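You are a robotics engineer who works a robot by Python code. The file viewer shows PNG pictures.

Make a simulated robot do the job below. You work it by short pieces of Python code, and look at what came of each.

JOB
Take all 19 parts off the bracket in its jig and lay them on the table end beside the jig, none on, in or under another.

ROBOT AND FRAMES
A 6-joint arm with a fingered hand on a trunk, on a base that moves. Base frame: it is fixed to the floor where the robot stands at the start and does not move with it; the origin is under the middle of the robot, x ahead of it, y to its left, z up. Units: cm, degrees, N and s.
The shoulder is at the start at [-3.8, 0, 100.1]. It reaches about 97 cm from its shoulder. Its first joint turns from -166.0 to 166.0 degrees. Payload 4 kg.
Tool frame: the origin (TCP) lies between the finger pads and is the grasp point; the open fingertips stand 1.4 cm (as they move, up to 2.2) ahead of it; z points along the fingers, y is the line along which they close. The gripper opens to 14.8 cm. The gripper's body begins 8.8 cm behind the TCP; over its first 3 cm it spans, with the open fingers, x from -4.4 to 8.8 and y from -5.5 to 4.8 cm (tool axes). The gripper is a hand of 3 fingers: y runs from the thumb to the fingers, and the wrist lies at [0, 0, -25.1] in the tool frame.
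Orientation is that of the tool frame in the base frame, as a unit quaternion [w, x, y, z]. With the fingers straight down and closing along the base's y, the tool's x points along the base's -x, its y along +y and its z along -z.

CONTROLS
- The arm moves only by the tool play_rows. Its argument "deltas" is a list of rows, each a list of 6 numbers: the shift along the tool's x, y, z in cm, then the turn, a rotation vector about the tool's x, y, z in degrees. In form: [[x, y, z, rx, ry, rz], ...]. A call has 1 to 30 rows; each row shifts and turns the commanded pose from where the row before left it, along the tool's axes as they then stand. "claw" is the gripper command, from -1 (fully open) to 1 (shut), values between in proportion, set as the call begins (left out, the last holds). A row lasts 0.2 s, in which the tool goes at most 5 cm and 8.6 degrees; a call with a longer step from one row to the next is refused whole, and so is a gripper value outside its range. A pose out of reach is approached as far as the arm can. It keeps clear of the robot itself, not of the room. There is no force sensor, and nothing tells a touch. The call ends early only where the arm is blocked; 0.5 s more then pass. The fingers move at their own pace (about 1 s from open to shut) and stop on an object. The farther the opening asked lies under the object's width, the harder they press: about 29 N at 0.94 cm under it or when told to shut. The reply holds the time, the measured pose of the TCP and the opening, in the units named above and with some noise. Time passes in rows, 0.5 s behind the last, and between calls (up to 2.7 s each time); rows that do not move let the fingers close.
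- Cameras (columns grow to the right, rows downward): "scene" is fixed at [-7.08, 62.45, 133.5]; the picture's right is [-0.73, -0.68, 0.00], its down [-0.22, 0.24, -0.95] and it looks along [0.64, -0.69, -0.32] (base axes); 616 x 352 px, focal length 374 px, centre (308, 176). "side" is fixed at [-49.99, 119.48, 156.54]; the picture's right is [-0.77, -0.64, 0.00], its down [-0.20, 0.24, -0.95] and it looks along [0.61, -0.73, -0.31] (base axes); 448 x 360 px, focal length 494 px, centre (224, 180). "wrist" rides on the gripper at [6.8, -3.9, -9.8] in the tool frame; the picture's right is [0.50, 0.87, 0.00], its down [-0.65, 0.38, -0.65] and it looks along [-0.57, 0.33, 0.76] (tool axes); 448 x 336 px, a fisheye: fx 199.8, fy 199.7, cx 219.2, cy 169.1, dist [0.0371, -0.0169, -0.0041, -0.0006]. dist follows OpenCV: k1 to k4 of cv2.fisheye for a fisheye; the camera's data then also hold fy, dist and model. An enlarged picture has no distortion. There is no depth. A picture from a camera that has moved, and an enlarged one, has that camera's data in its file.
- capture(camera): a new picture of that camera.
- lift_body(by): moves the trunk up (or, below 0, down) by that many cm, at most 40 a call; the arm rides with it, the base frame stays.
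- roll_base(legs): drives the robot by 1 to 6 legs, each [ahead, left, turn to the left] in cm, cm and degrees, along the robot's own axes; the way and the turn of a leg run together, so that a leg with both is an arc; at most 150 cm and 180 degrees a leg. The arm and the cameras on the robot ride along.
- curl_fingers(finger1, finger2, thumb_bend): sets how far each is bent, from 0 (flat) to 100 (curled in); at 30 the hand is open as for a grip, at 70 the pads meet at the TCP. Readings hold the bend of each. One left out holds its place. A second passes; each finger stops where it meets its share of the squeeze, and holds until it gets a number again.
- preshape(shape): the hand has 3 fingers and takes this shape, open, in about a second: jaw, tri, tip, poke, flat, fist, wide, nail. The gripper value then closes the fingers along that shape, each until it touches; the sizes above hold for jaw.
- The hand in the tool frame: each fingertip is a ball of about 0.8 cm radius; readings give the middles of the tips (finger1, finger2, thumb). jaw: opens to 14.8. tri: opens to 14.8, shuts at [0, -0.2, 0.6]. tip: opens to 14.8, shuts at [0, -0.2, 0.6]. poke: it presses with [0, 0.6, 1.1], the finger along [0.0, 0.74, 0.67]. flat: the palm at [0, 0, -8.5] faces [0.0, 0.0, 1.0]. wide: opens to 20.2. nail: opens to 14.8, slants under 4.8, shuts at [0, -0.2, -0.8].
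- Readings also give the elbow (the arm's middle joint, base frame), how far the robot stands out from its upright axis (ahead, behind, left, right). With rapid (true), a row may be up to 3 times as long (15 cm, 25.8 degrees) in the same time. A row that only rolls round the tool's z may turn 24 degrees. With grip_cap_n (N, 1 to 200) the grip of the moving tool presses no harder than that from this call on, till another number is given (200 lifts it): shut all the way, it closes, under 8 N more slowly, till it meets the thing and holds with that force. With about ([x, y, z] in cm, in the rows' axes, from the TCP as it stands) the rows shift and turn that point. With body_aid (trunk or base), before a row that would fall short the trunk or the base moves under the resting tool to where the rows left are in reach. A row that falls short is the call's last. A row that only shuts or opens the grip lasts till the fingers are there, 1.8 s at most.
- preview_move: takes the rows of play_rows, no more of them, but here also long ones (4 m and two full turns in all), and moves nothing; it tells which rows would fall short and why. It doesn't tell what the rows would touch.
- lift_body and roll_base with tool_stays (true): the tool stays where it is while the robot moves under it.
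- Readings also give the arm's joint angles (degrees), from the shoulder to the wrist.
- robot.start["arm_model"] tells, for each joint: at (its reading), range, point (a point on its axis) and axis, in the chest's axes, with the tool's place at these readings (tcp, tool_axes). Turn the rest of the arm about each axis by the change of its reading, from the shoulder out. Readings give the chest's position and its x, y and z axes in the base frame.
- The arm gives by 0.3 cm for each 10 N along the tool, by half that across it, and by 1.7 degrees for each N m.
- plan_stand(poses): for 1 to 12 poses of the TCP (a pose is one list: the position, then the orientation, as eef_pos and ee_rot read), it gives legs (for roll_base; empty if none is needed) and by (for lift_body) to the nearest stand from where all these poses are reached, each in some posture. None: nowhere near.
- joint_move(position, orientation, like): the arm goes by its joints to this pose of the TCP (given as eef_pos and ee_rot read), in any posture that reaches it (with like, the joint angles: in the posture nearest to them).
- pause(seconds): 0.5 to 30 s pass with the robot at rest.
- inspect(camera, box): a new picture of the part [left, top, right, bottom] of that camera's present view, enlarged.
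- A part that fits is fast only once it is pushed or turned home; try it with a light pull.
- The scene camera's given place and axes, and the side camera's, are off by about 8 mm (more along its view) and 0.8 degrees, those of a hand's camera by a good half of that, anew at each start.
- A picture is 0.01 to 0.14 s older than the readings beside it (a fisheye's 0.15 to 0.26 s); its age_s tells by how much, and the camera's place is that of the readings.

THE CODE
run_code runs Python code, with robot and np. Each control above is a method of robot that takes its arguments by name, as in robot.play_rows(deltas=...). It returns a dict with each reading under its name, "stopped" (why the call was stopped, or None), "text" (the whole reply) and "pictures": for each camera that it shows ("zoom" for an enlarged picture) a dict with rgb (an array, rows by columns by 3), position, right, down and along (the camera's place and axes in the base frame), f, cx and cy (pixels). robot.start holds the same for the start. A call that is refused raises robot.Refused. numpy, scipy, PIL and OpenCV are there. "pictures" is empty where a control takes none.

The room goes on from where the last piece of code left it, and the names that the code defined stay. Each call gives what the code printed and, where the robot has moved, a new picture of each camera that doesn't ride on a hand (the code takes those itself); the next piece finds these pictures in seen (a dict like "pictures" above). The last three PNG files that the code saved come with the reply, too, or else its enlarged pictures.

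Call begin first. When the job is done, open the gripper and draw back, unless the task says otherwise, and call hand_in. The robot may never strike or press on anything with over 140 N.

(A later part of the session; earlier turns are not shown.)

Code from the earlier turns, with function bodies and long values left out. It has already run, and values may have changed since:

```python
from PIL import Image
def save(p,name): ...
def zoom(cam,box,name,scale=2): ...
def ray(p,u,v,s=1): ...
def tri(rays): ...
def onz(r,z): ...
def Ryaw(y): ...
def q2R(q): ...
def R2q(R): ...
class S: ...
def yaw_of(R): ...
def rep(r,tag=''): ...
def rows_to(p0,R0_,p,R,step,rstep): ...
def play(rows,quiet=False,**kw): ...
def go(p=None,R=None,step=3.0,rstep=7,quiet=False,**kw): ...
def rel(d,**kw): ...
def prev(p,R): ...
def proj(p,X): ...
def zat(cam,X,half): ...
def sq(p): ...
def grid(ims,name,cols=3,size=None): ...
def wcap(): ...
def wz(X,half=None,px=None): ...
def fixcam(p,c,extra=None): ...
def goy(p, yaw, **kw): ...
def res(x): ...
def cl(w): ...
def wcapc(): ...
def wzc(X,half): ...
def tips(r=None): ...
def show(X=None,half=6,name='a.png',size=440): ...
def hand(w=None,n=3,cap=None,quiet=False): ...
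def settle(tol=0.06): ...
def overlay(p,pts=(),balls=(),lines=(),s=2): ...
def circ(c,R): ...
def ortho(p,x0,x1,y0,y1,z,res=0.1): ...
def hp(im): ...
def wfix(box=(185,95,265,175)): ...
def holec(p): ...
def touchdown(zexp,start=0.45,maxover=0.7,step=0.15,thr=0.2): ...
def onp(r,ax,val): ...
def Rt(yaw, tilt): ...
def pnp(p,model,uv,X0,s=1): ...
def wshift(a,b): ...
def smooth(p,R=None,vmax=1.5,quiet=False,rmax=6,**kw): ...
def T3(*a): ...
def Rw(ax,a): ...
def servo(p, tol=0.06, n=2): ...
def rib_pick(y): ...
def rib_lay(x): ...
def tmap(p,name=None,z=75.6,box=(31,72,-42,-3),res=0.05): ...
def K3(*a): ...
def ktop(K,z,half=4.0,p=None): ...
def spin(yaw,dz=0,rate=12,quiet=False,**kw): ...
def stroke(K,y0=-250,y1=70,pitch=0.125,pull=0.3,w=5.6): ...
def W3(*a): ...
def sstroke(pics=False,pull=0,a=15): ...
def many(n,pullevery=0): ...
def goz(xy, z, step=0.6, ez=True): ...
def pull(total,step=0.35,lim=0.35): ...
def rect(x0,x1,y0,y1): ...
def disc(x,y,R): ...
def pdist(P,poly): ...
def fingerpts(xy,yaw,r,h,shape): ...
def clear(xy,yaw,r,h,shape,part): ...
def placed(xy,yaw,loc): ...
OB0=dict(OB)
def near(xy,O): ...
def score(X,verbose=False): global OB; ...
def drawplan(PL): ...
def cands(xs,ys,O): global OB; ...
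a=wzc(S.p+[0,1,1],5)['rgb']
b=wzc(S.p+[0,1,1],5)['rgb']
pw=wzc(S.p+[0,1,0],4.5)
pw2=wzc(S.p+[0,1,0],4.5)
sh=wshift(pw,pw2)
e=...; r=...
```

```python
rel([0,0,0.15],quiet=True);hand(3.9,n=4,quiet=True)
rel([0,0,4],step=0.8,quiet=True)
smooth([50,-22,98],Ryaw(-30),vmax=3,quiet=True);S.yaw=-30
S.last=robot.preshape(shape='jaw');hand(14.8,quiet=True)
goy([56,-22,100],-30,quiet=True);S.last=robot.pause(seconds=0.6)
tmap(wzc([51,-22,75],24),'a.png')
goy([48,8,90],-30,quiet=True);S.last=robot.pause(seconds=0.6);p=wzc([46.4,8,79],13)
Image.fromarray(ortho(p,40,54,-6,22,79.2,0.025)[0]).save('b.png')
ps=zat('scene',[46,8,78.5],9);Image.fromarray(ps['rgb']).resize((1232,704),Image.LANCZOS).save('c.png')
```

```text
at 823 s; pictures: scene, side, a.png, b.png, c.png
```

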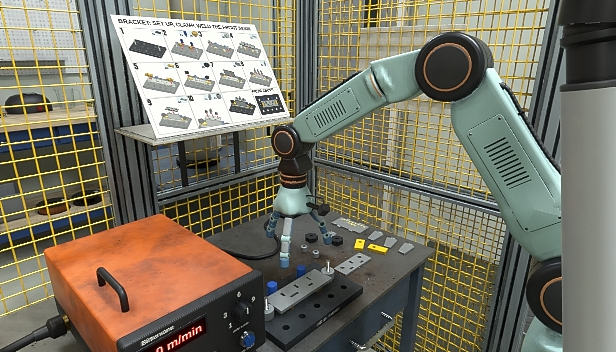

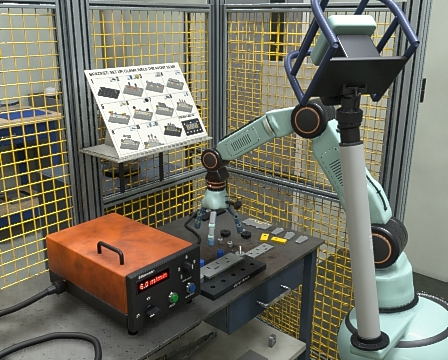

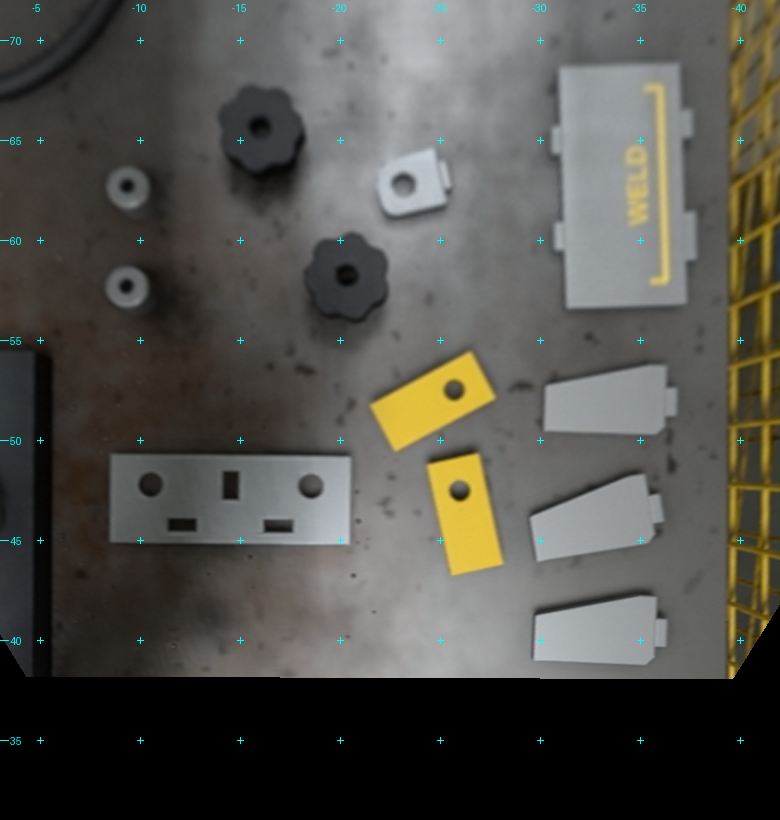

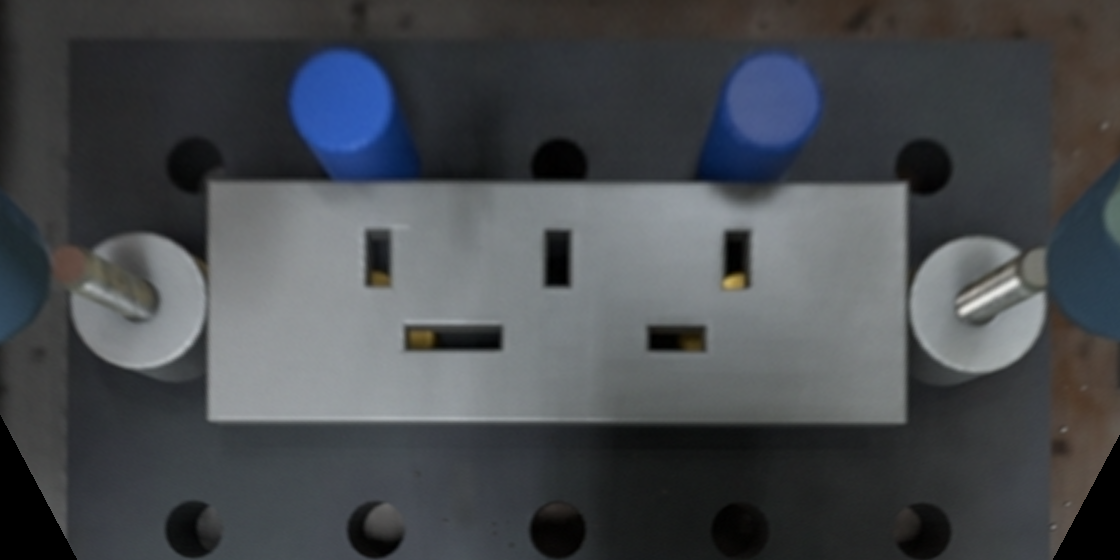

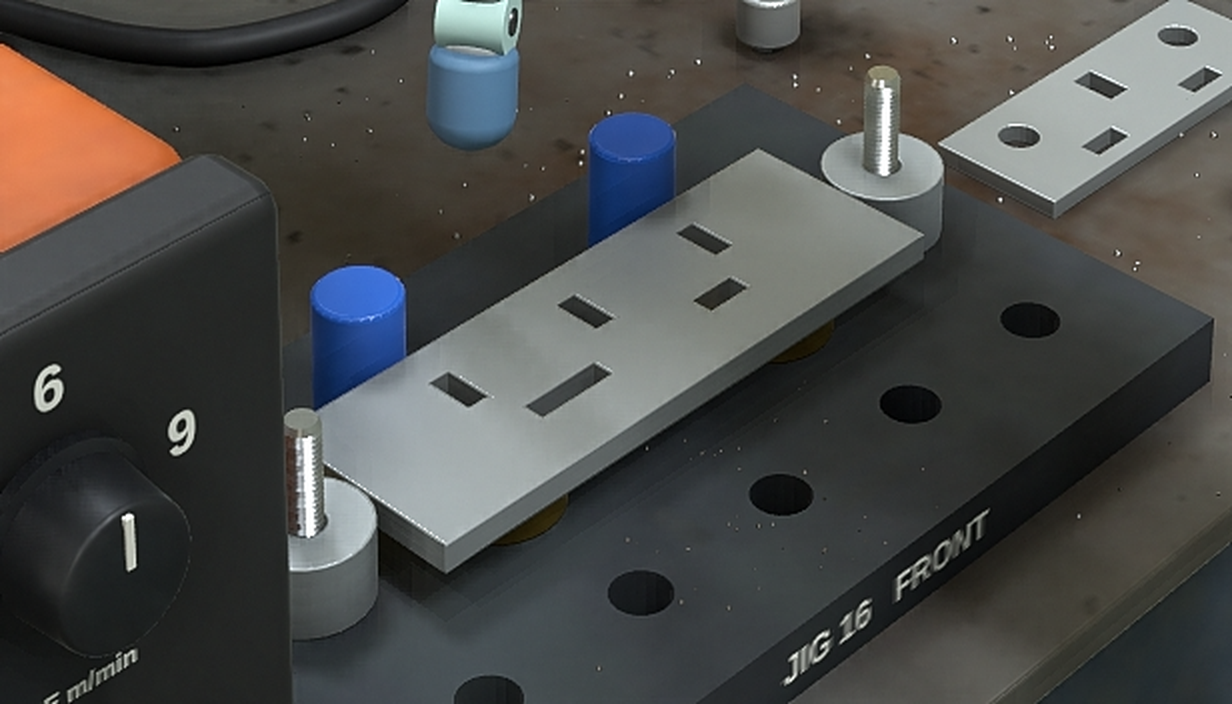

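```python
grid([sq(zat('scene',[57.8,-20.3,76],5)),sq(zat('side',[57.8,-20.3,76],5))],'b.png')
OB0['k2']=(disc(57.7,-20.4,2.05),2.2);OB0['s1']=(np.array([[54.4,-26.6],[52.1,-27.8],[49.4,-22.7],[51.7,-21.5]]),1.0);OB0['s2']=(np.array([[49.3,-26.9],[43.8,-28.2],[43.2,-25.6],[48.8,-24.3]]),1.0)
OB0['rib3']=(rect(38.8,42.2,-36.4,-29.6),.55)
print(prev([45.22,8.05,79.1],Ryaw(60)).split('fingertips')[0])
goy([45.22,8.05,85],88,claw=cl(10.6),quiet=True);spin(90,quiet=True)
goz([45.22,8.05],79.1);rep(S.last);print(tips())
show([46,8,79],half=9)
```

```text
every row is in reach

want [45.22, 8.05, 79.1] at [45.1, 7.92, 79.07]
 t 830.4 p [45.1   7.92 79.07] err [-0.06 -0.01  0.1 ] rot [ 0.16 -0.    0.16] yaw 90.2 w 10.51 bend [42.0, 42.0, 42.0] j7 -168.6 
[[42.21  2.61 78.48]
 [42.08 13.16 78.49]
 [51.18  8.   78.52]]
at 830 s; pictures: scene, side, b.png, a.png
```

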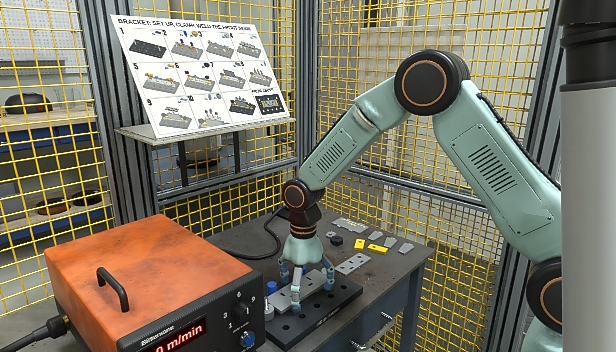

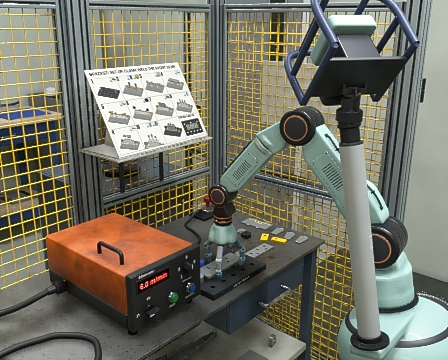

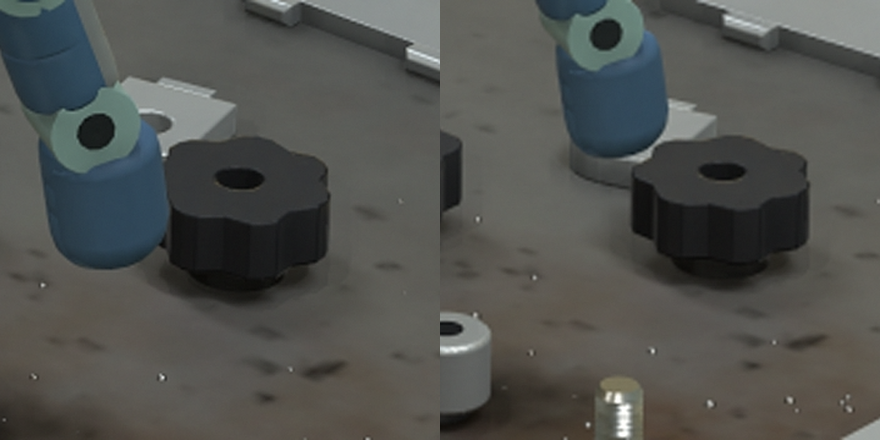

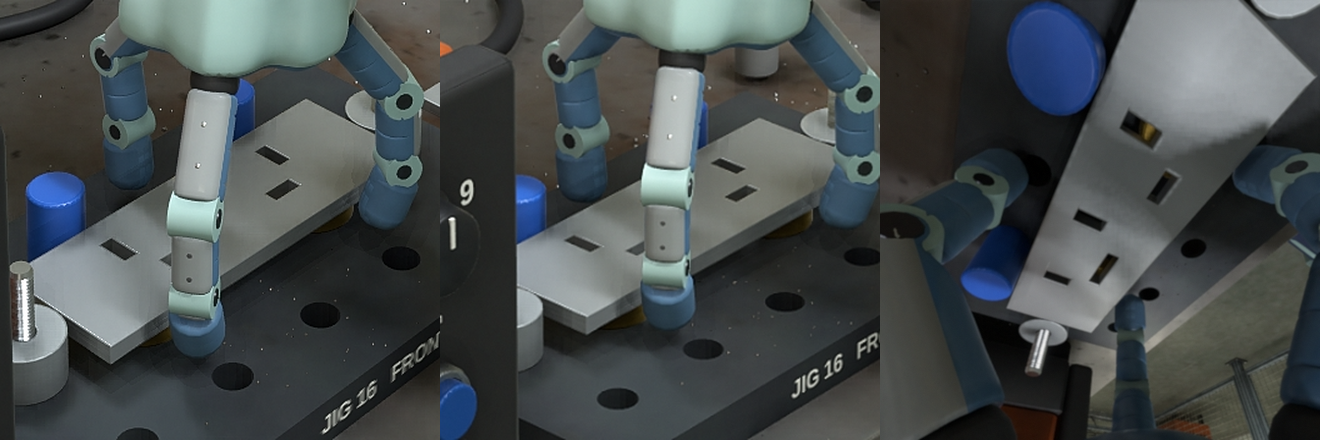

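```python
rel([0.1,0.1,0],quiet=True)
for w in (8.6,7.8,7.0):
    hand(w,n=3,cap=30)
show([46,8,79],half=7)
```

```text
t 833.2 p [45.39  8.08 79.26] err [0.13 0.05 0.29] rot [0.08 0.08 0.16] yaw 90.2 w 8.67 bend [47.0, 46.0, 47.0] j7 -168.6 
tips tool [[4.41, 2.58, 0.65], [-4.43, 2.62, 0.62], [0.0, -5.04, 0.61]]
tips world [[42.82, 3.66, 78.61], [42.76, 12.5, 78.65], [50.43, 8.1, 78.64]]
 t 834.5 p [45.22  7.99 79.17] err [-0.04 -0.04  0.2 ] rot [0.08 0.08 0.16] yaw 90.2 w 8.07 bend [48.0, 48.0, 48.0] j7 -168.6 
tips tool [[4.16, 2.51, 0.68], [-4.16, 2.49, 0.63], [-0.03, -4.9, 0.6]]
tips world [[42.72, 3.82, 78.49], [42.72, 12.14, 78.55], [50.12, 8.03, 78.56]]
 t 835.8 p [45.21  7.98 79.18] err [-0.05 -0.05  0.21] rot [0.08 0.08 0.16] yaw 90.2 w 7.17 bend [53.0, 53.0, 49.0] j7 -168.6 
tips tool [[3.2, 2.48, 0.46], [-3.19, 2.38, 0.56], [0.0, -4.84, 0.56]]
tips world [[42.74, 4.77, 78.72], [42.82, 11.16, 78.63], [50.05, 7.99, 78.61]]
at 836 s; pictures: scene, side, a.png
```

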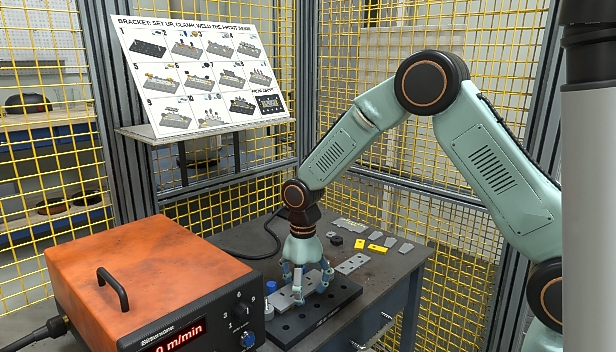

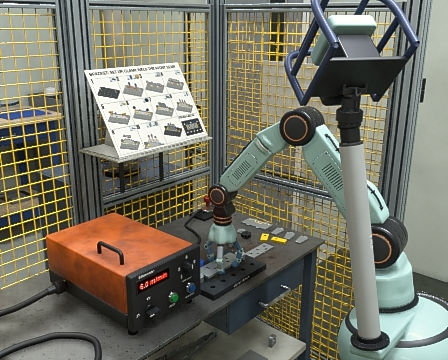

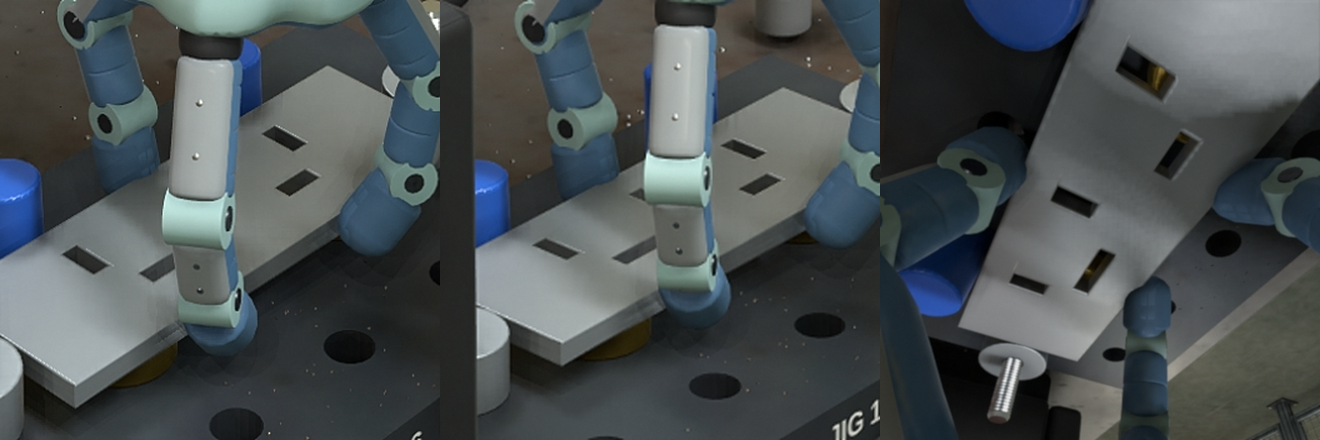

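```python
pull(0.9,step=0.3,lim=0.5)
pw=wzc(S.p+[1,0,-0.5],4);S.last=robot.pause(seconds=2);rep(S.last);print(S.last['fingertips']);pw2=wzc(S.p+[1,0,-0.5],4);print(wshift(pw,pw2))
show([46,8,79],half=7)
```

```text
pull [0.01, -0.19, -0.08] [[3.25, 2.34, 0.55], [-3.3, 2.32, 0.58], [0.0, -4.84, 0.56]]
 t 839.8 p [45.14  7.98 79.99] err [-0.12 -0.05  0.12] rot [ 0.08 -0.08  0.16] yaw 90.2 w 6.81 bend [52.0, 52.0, 51.0] j7 -168.6 
[[3.52, 2.42, 0.63], [-3.53, 2.33, 0.62], [0.07, -4.23, 0.59]]
[ 1.84 -5.39]
at 840 s; pictures: scene, side, a.png
```

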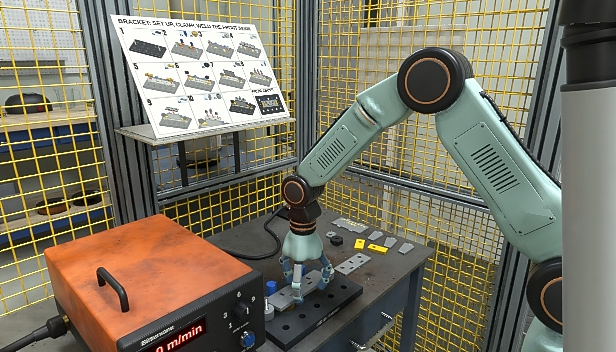

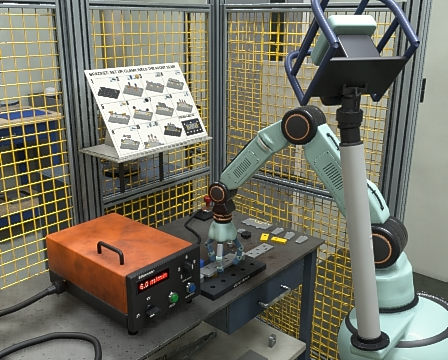

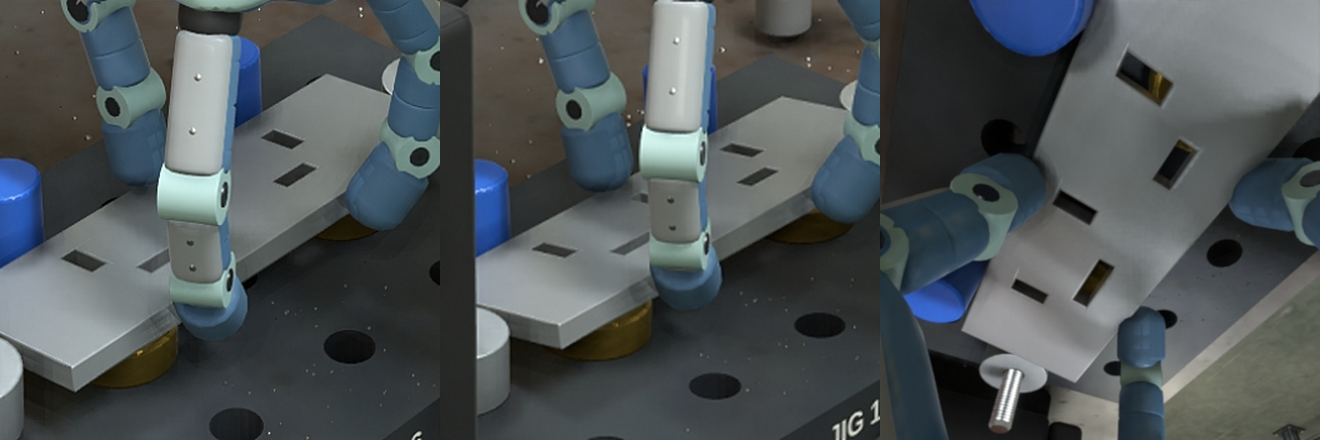

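```python
rel([0,0,-0.3],step=0.15,quiet=True)
go(S.p+[0,0,-0.3],step=0.1,claw=cl(9.0),quiet=True);hand(10.4,n=3)
p=wzc([46.4,8,79],12)
Image.fromarray(ortho(p,40,54,-6,22,79.2,0.025)[0]).save('b.png')
show([46,8,79],half=7)
```

```text
t 843.3 p [45.24  8.01 79.47] err [-0.02 -0.02  0.2 ] rot [ 0.08 -0.08  0.16] yaw 90.2 w 10.15 bend [42.0, 42.0, 43.0] j7 -168.5 
tips tool [[5.17, 3.01, 0.47], [-5.12, 2.96, 0.56], [-0.04, -6.04, 0.51]]
tips world [[42.25, 2.83, 78.99], [42.27, 13.12, 78.91], [51.28, 8.07, 78.97]]
at 843 s; pictures: scene, side, b.png, a.png
```

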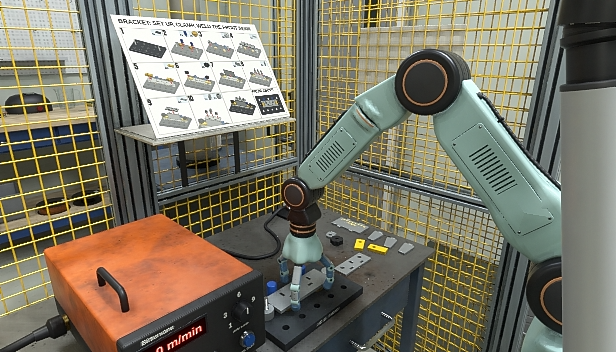

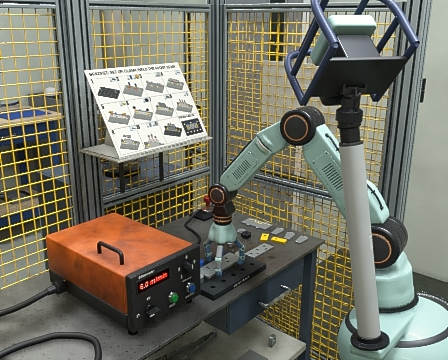

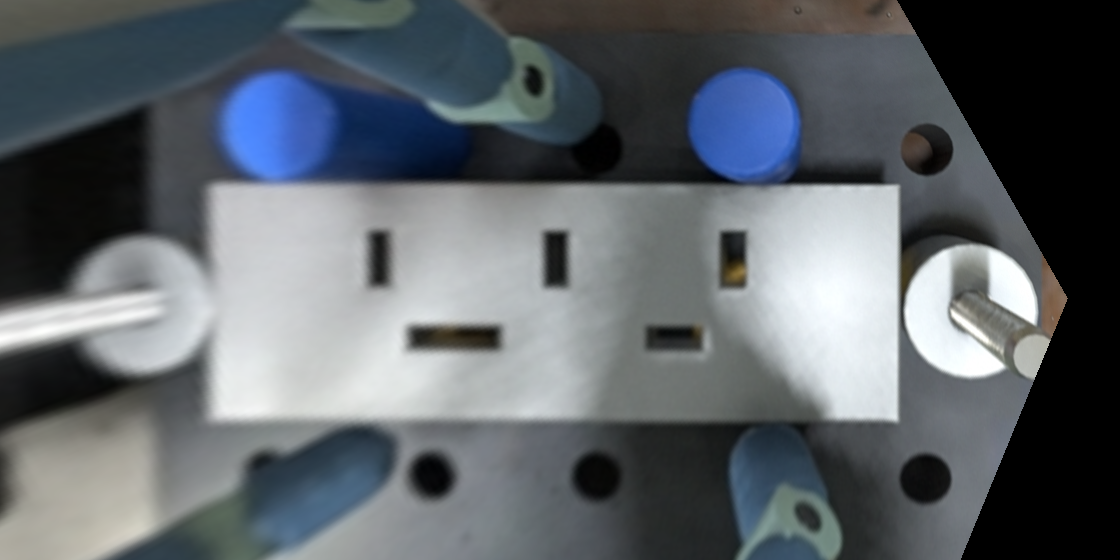

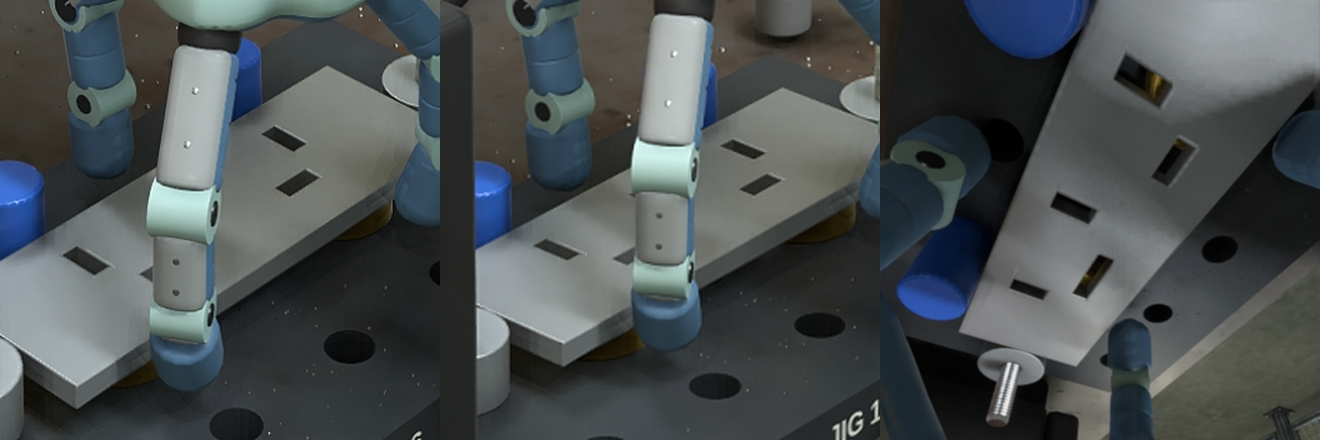

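```python
go([45.26,8.05,78.9],quiet=True);r=settle();e=r['eef_pos'][2]-S.p[2]
go([45.26,8.05,78.62-e],step=0.2,quiet=True);settle();rep(S.last)
for w in (8.4,7.2,6.2):
    hand(w,n=3,cap=30)
pull(0.9,step=0.3,lim=0.5)
pw=wzc(S.p+[1,0,0],4);S.last=robot.pause(seconds=2);rep(S.last);print(S.last['fingertips']);pw2=wzc(S.p+[1,0,0],4);print(wshift(pw,pw2))
show([46,8,79],half=7)
```

```text
t 845.9 p [45.35  8.07 78.47] err [0.09 0.02 0.27] rot [-0.08  0.08  0.16] yaw 90.2 w 10.47 bend [42.0, 42.0, 42.0] j7 -168.4 
 t 848.2 p [45.32  8.08 78.43] err [0.06 0.03 0.23] rot [0.08 0.08 0.16] yaw 90.2 w 8.72 bend [45.0, 47.0, 47.0] j7 -168.5 
tips tool [[4.81, 2.67, 0.46], [-4.24, 2.49, 0.59], [0.0, -4.99, 0.55]]
tips world [[42.66, 3.26, 77.97], [42.82, 12.31, 77.85], [50.31, 8.09, 77.87]]
 t 849.7 p [45.52  8.14 78.26] err [0.26 0.09 0.06] rot [ 0.08 -0.08  0.16] yaw 90.2 w 5.46 bend [72.0, 72.0, 52.0] j7 -168.4 
tips tool [[0.79, 0.88, -0.45], [-0.79, 0.94, -0.58], [-0.01, -3.91, 0.53]]
tips world [[44.64, 7.35, 78.71], [44.58, 8.93, 78.84], [49.43, 8.16, 77.74]]
 t 851.2 p [45.49  8.19 78.47] err [0.23 0.14 0.27] rot [ 0.08 -0.24  0.16] yaw 90.2 w 6.43 bend [53.0, 53.0, 52.0] j7 -168.4 
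tips tool [[3.28, 2.0, 0.62], [-3.42, 1.99, 0.56], [-0.1, -4.14, 0.57]]
tips world [[43.5, 4.91, 77.84], [43.49, 11.61, 77.91], [49.63, 8.3, 77.92]]
pull [0.29, 0.31, 0.22] [[3.43, 2.0, 0.68], [-3.42, 1.88, 0.61], [0.0, -3.8, 0.56]]
 t 855.5 p [45.34  8.19 79.33] err [0.08 0.14 0.23] rot [ 0.08 -0.08  0.16] yaw 90.2 w 6.18 bend [53.0, 53.0, 53.0] j7 -168.4 
[[3.45, 1.88, 0.64], [-3.42, 1.88, 0.61], [-0.01, -3.92, 0.61]]
[-3.96 -3.87]
at 855 s; pictures: scene, side, a.png
```

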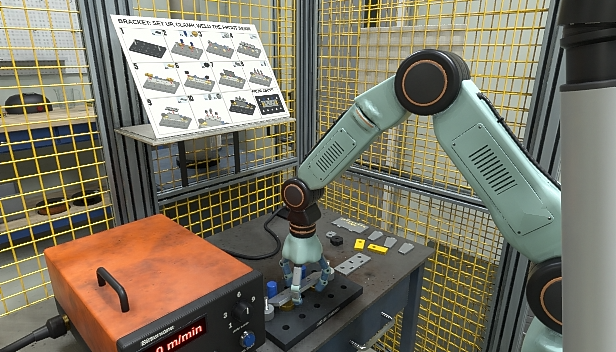

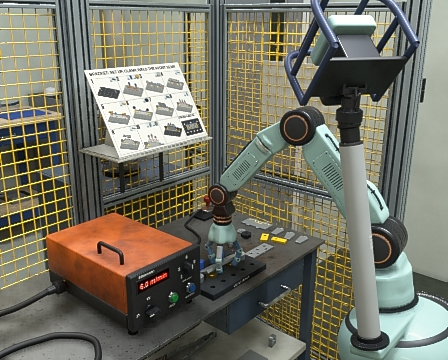

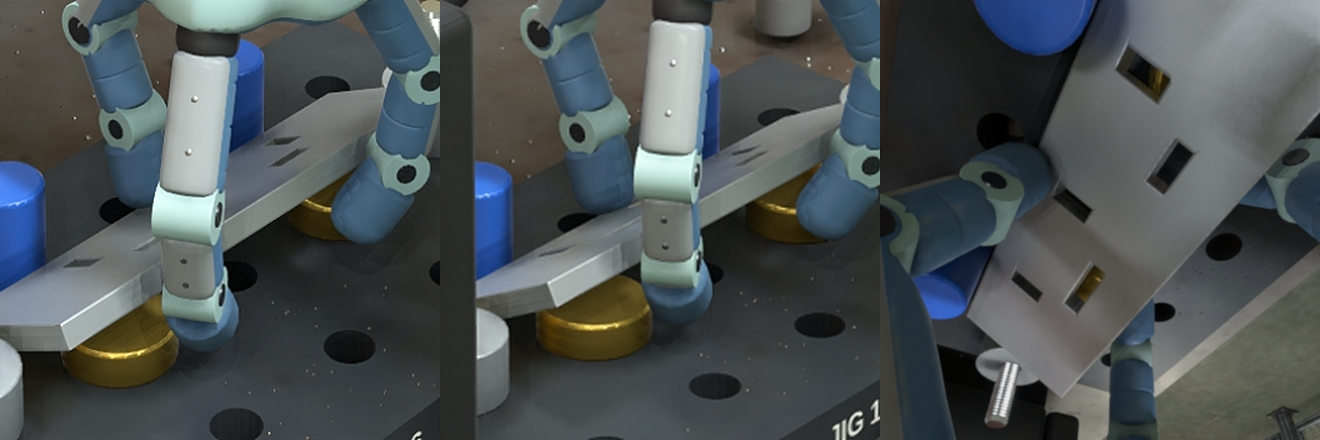

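```python
def curl(**kw):
    r=robot.curl_fingers(**kw);S.last=r;rep(r);print(r['fingertips'],tips(r).round(2).tolist());return r
curl(thumb_bend=46)
rel([0,0,-0.55],step=0.15)
ims=[sq(zat('scene',[46,8,79],8))]
for b in (50,47,44,42):
    curl(finger1=b,finger2=b);ims.append(sq(zat('scene',[46,8,79],8)))
curl(thumb_bend=42)
p=wzc([46.4,8,79],12);ims.append(p['rgb'])
grid(ims,'a.png')
Image.fromarray(ortho(p,40,54,-6,22,79.2,0.025)[0]).save('b.png')
```

```text
t 856.6 p [45.3   8.09 79.33] err [0.04 0.04 0.23] rot [-0.   -0.    0.16] yaw 90.2 w 6.48 bend [53.0, 53.0, 46.0] j7 -168.5 
[[3.36, 2.08, 0.56], [-3.42, 2.0, 0.56], [0.0, -5.25, 0.58]] [[43.23, 4.72, 78.77], [43.29, 11.5, 78.77], [50.55, 8.1, 78.75]]
 t 857.6 p [45.22  8.14 78.8 ] err [-0.04  0.09  0.25] rot [-0.   -0.    0.16] yaw 90.2 w 6.49 bend [53.0, 53.0, 46.0] j7 -168.5 
 t 858.8 p [44.91  8.07 78.66] err [-0.35  0.02  0.11] rot [0.08 0.08 0.08] yaw 90.1 w 6.57 bend [53.0, 51.0, 46.0] j7 -168.5 
[[3.31, 2.15, 0.53], [-3.75, 2.33, 0.58], [0.0, -5.25, 0.58]] [[42.76, 4.76, 78.13], [42.57, 11.82, 78.09], [50.16, 8.08, 78.07]]
 t 860.2 p [45.21  8.08 78.71] err [-0.05  0.03  0.16] rot [ 0.08 -0.08  0.16] yaw 90.2 w 7.5 bend [47.0, 47.0, 46.0] j7 -168.6 
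[[4.38, 2.68, 0.67], [-4.45, 2.59, 0.6], [-0.03, -5.32, 0.69]] [[42.54, 3.69, 78.03], [42.61, 12.52, 78.11], [50.53, 8.13, 78.03]]
 t 861.1 p [45.23  8.08 78.71] err [-0.03  0.03  0.16] rot [ 0.08 -0.08  0.16] yaw 90.2 w 7.88 bend [44.0, 44.0, 46.0] j7 -168.5 
[[4.74, 2.82, 0.59], [-4.94, 2.81, 0.58], [-0.03, -5.32, 0.69]] [[42.42, 3.33, 78.11], [42.41, 13.01, 78.13], [50.55, 8.13, 78.03]]
 t 862.0 p [45.23  8.08 78.71] err [-0.03  0.03  0.16] rot [ 0.08 -0.08  0.16] yaw 90.2 w 8.24 bend [42.0, 42.0, 46.0] j7 -168.5 
[[5.25, 3.08, 0.55], [-5.18, 2.98, 0.62], [-0.03, -5.32, 0.69]] [[42.17, 2.82, 78.15], [42.24, 13.25, 78.09], [50.55, 8.13, 78.03]]
 t 862.9 p [45.23  8.08 78.71] err [-0.03  0.03  0.16] rot [ 0.08 -0.08  0.16] yaw 90.2 w 8.83 bend [42.0, 42.0, 43.0] j7 -168.5 
[[5.25, 3.08, 0.55], [-5.18, 2.98, 0.62], [0.03, -5.86, 0.58]] [[42.17, 2.82, 78.15], [42.24, 13.25, 78.09], [51.09, 8.07, 78.14]]
at 863 s; pictures: scene, side, a.png, b.png
```

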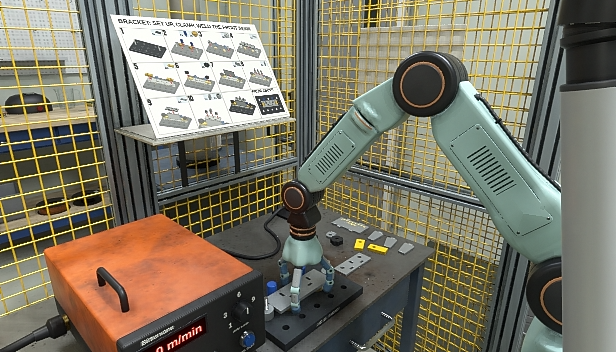

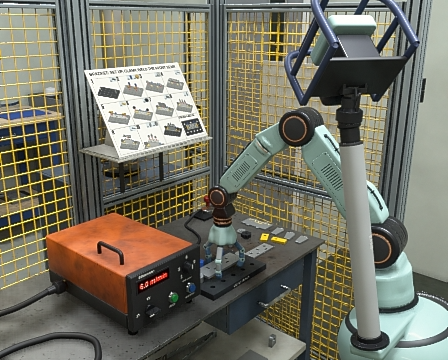

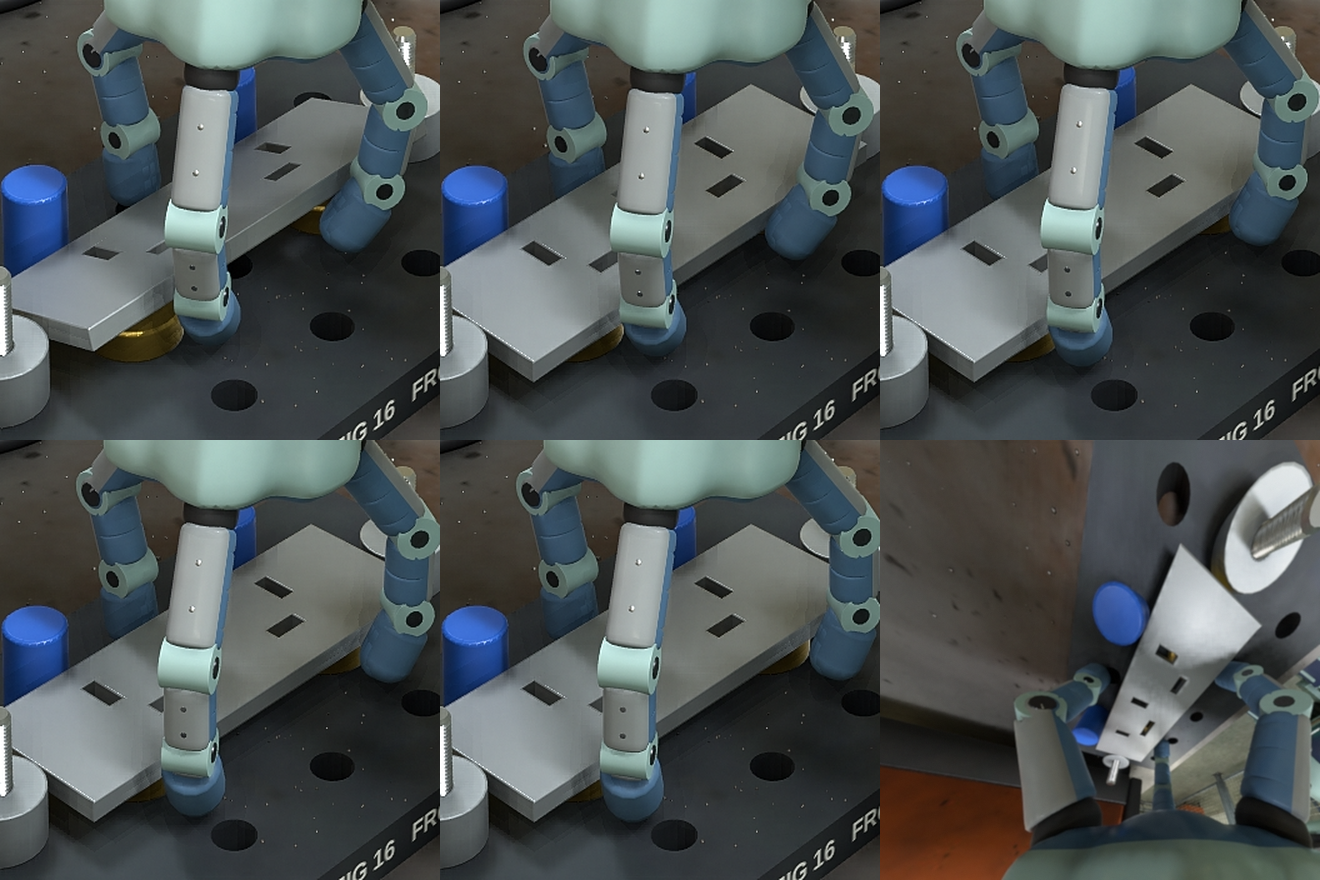

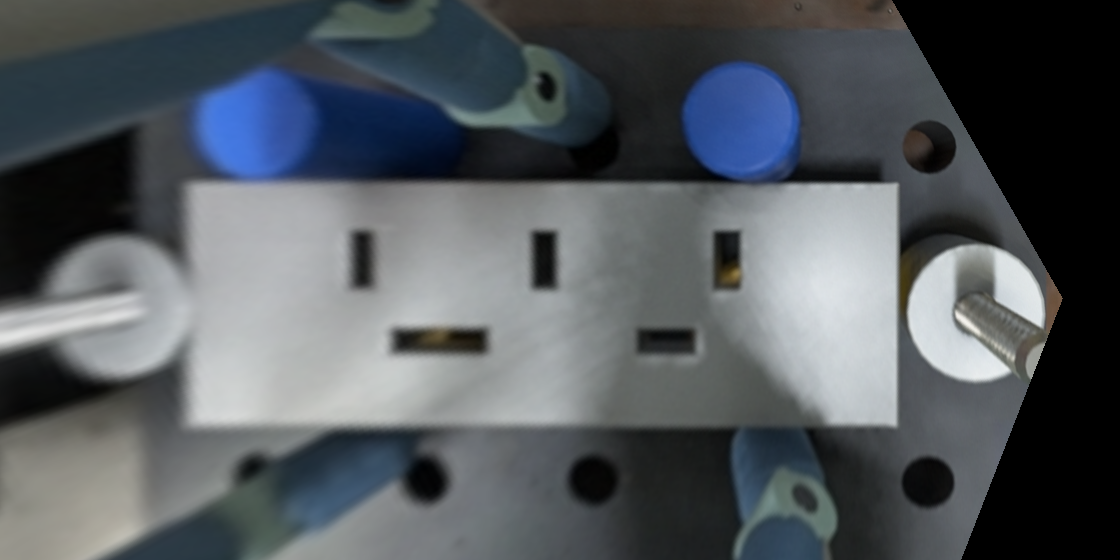

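```python
ims=[]
curl(finger1=49,finger2=49,thumb_bend=48)
for b in (51,54,57):
    curl(thumb_bend=b);ims.append(sq(zat('scene',[46,8,79],7)))
grid(ims,'a.png')
```

```text
t 864.1 p [45.14  8.02 78.65] err [-0.12 -0.03  0.1 ] rot [-0.    0.16  0.16] yaw 90.2 w 6.67 bend [50.0, 50.0, 46.0] j7 -168.5 
[[3.76, 2.28, 0.6], [-3.79, 2.31, 0.47], [0.03, -4.85, 0.52]] [[42.87, 4.25, 78.06], [42.82, 11.8, 78.19], [49.99, 8.0, 78.12]]
 t 865.4 p [45.31  8.01 78.75] err [ 0.05 -0.04  0.2 ] rot [-0.   -0.16  0.24] yaw 90.2 w 6.75 bend [48.0, 49.0, 51.0] j7 -168.4 
[[4.17, 2.61, 0.7], [-3.96, 2.61, 0.59], [0.03, -4.51, 0.69]] [[42.72, 3.83, 78.04], [42.68, 11.96, 78.15], [49.82, 8.0, 78.07]]
 t 866.9 p [45.31  8.01 78.7 ] err [ 0.05 -0.04  0.15] rot [0.24 0.24 0.16] yaw 90.2 w 6.56 bend [47.0, 46.0, 52.0] j7 -168.7 
[[4.41, 2.85, 0.37], [-4.26, 2.85, 0.7], [0.05, -4.0, 0.53]] [[42.47, 3.59, 78.32], [42.45, 12.26, 78.03], [49.31, 7.97, 78.15]]
 t 867.8 p [45.1   8.18 78.71] err [-0.16  0.13  0.16] rot [-0.24  0.08  0.32] yaw 90.3 w 6.21 bend [50.0, 50.0, 54.0] j7 -168.3 
[[3.87, 1.99, 0.73], [-4.11, 1.83, 0.45], [-0.05, -4.6, 0.95]] [[43.13, 4.3, 78.0], [43.25, 12.28, 78.25], [49.7, 8.25, 77.75]]
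at 868 s; pictures: scene, side, a.png
```

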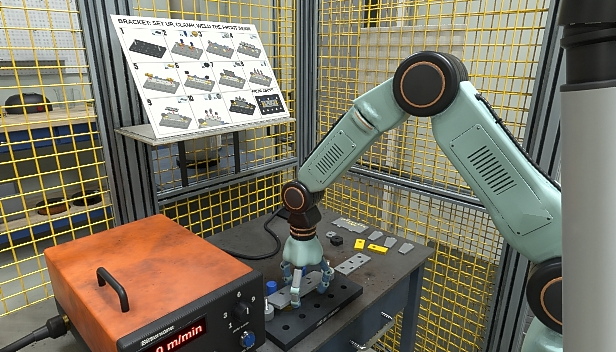

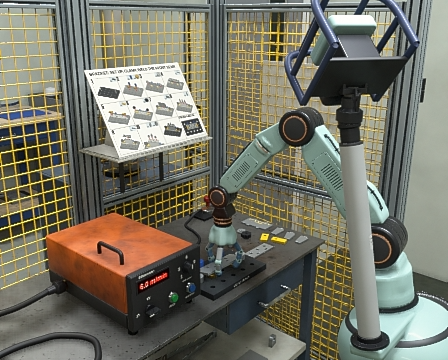

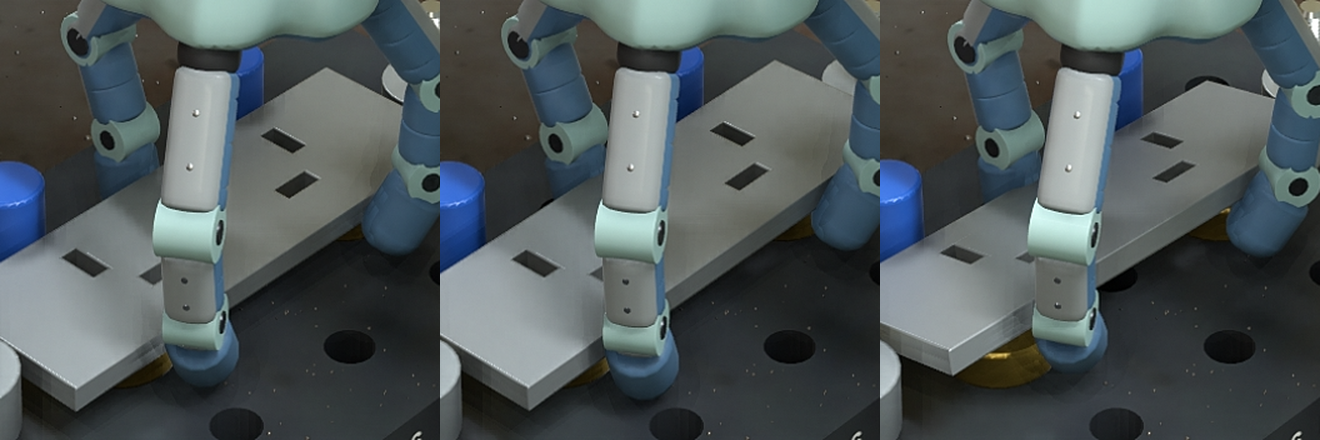

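```python
curl(thumb_bend=50);curl(finger1=46,finger2=46,thumb_bend=46)
ims=[sq(zat('scene',[46,8,79],7))]
rel([0,0,0.1],quiet=True)
curl(finger1=49,finger2=49,thumb_bend=48);curl(thumb_bend=51);curl(thumb_bend=53)
ims.append(sq(zat('scene',[46,8,79],7)))
pull(0.9,step=0.3,lim=0.5)
ims.append(sq(zat('scene',[46,8,79],7)))
pw=wzc(S.p+[1,0,0],3);S.last=robot.pause(seconds=2);rep(S.last);print(S.last['fingertips']);pw2=wzc(S.p+[1,0,0],3);print(wshift(pw,pw2))
ims+=[sq(zat('scene',[46,8,79],7)),pw['rgb'],pw2['rgb']]
grid(ims,'a.png')
```

```text
t 869.3 p [45.13  7.99 78.9 ] err [-0.13 -0.06  0.35] rot [-0.08  0.08  0.32] yaw 90.3 w 6.8 bend [49.0, 49.0, 49.0] j7 -168.5 
[[3.98, 2.37, 0.78], [-4.06, 2.35, 0.5], [0.0, -4.76, 0.72]] [[42.78, 4.0, 78.13], [42.76, 12.04, 78.4], [49.89, 8.02, 78.17]]
 t 871.3 p [45.12  8.1  78.66] err [-0.14  0.05  0.11] rot [0.16 0.16 0.24] yaw 90.2 w 7.66 bend [46.0, 46.0, 45.0] j7 -168.5 
[[4.6, 2.66, 0.59], [-4.52, 2.72, 0.6], [0.1, -5.31, 0.6]] [[42.48, 3.49, 78.06], [42.38, 12.61, 78.08], [50.43, 8.02, 78.04]]
 t 872.8 p [45.11  8.07 78.77] err [-0.15  0.02  0.12] rot [0.08 0.24 0.24] yaw 90.2 w 6.66 bend [51.0, 50.0, 47.0] j7 -168.4 
[[3.81, 2.34, 0.63], [-3.89, 2.27, 0.56], [0.08, -5.03, 0.56]] [[42.78, 4.25, 78.14], [42.82, 11.95, 78.23], [50.14, 8.01, 78.19]]
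 t 873.8 p [45.32  8.18 78.81] err [0.06 0.13 0.16] rot [0.16 0.16 0.24] yaw 90.2 w 6.85 bend [46.0, 46.0, 53.0] j7 -168.6 
[[4.51, 2.93, 0.46], [-4.39, 2.91, 0.49], [-0.01, -4.07, 0.76]] [[42.41, 3.66, 78.35], [42.39, 12.56, 78.34], [49.39, 8.21, 78.04]]
 t 875.8 p [45.17  8.14 78.83] err [-0.09  0.09  0.18] rot [0.16 0.16 0.24] yaw 90.2 w 6.82 bend [48.0, 48.0, 51.0] j7 -168.6 
[[4.22, 2.7, 0.73], [-4.13, 2.58, 0.54], [0.02, -4.55, 0.7]] [[42.49, 3.91, 78.1], [42.57, 12.26, 78.31], [49.72, 8.14, 78.12]]
pull [0.13, 0.16, 0.07] [[4.08, 2.39, 0.68], [-4.06, 2.42, 0.68], [-0.09, -4.54, 0.56]]
 t 880.2 p [45.22  8.04 79.62] err [-0.04 -0.01  0.07] rot [0.08 0.24 0.32] yaw 90.3 w 6.6 bend [49.0, 48.0, 49.0] j7 -168.6 
[[4.08, 2.39, 0.68], [-4.06, 2.42, 0.68], [-0.09, -4.54, 0.56]]
[-0.41 -0.07]
at 880 s; pictures: scene, side, a.png
```

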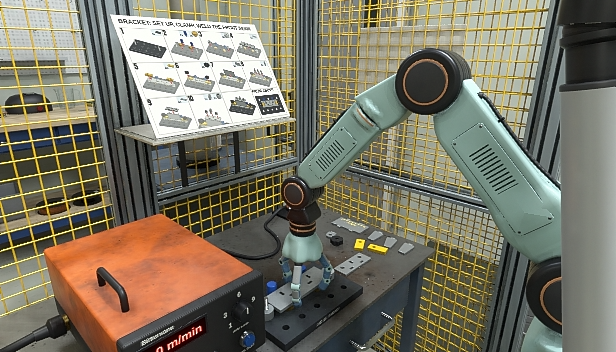

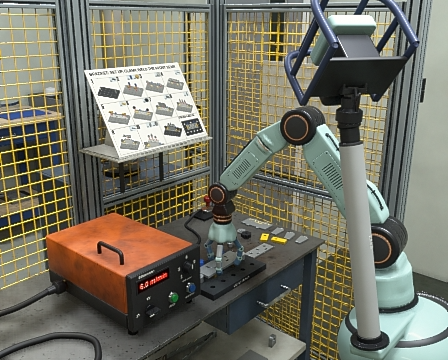

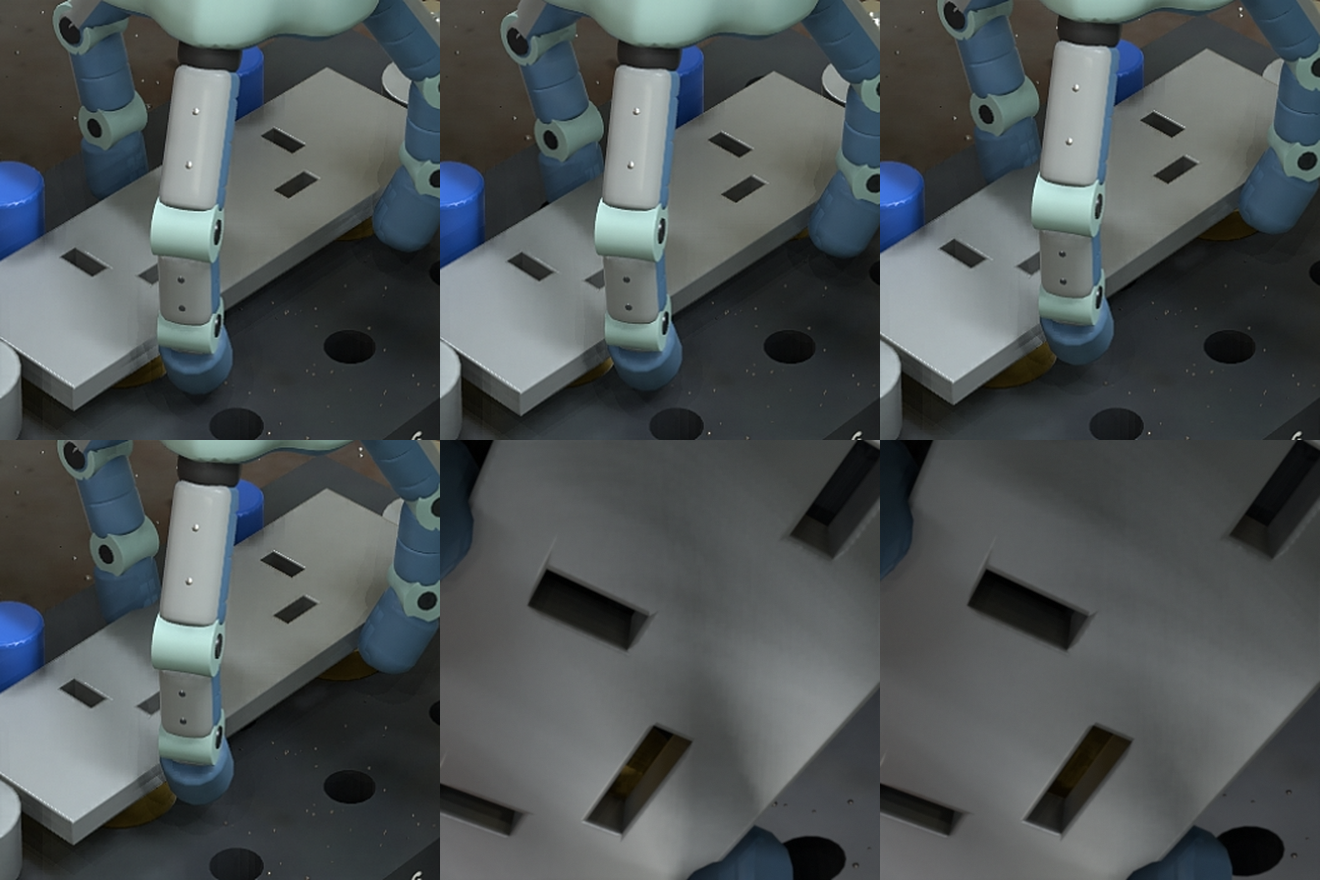

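```python
rel([0,0,0.6],step=0.3,quiet=True);settle()
u,v=proj(wcapc(),S.p+[1.5,0,0.5])[0];BOX=[int(u-35),int(v-35),int(u+35),int(v+35)];p0=wfix(BOX)
for k in range(2):
    play([[0,0,-1.0,0,0,0],[0,0,1.0,0,0,0],[0]*6],quiet=True)
S.last=robot.pause(seconds=3);rep(S.last);print(S.last['fingertips']);p1=wfix(BOX);print(wshift(p0,p1))
pw=wzc([46.2,8,80.3],12);Image.fromarray(overlay(pw,balls=[(t,0.7) for t in tips()])).save('a.png')
ps=zat('scene',[46,8,79.5],9);Image.fromarray(ps['rgb']).resize((1232,704),Image.LANCZOS).save('b.png')
```

```text
t 886.7 p [45.29  8.3  80.25] err [0.03 0.25 0.1 ] rot [0.08 0.24 0.24] yaw 90.2 w 6.6 bend [49.0, 48.0, 49.0] j7 -168.5 
[[4.08, 2.39, 0.68], [-4.11, 2.29, 0.8], [-0.09, -4.54, 0.56]]
[-0.4  -0.85]
at 887 s; pictures: scene, side, a.png, b.png
```

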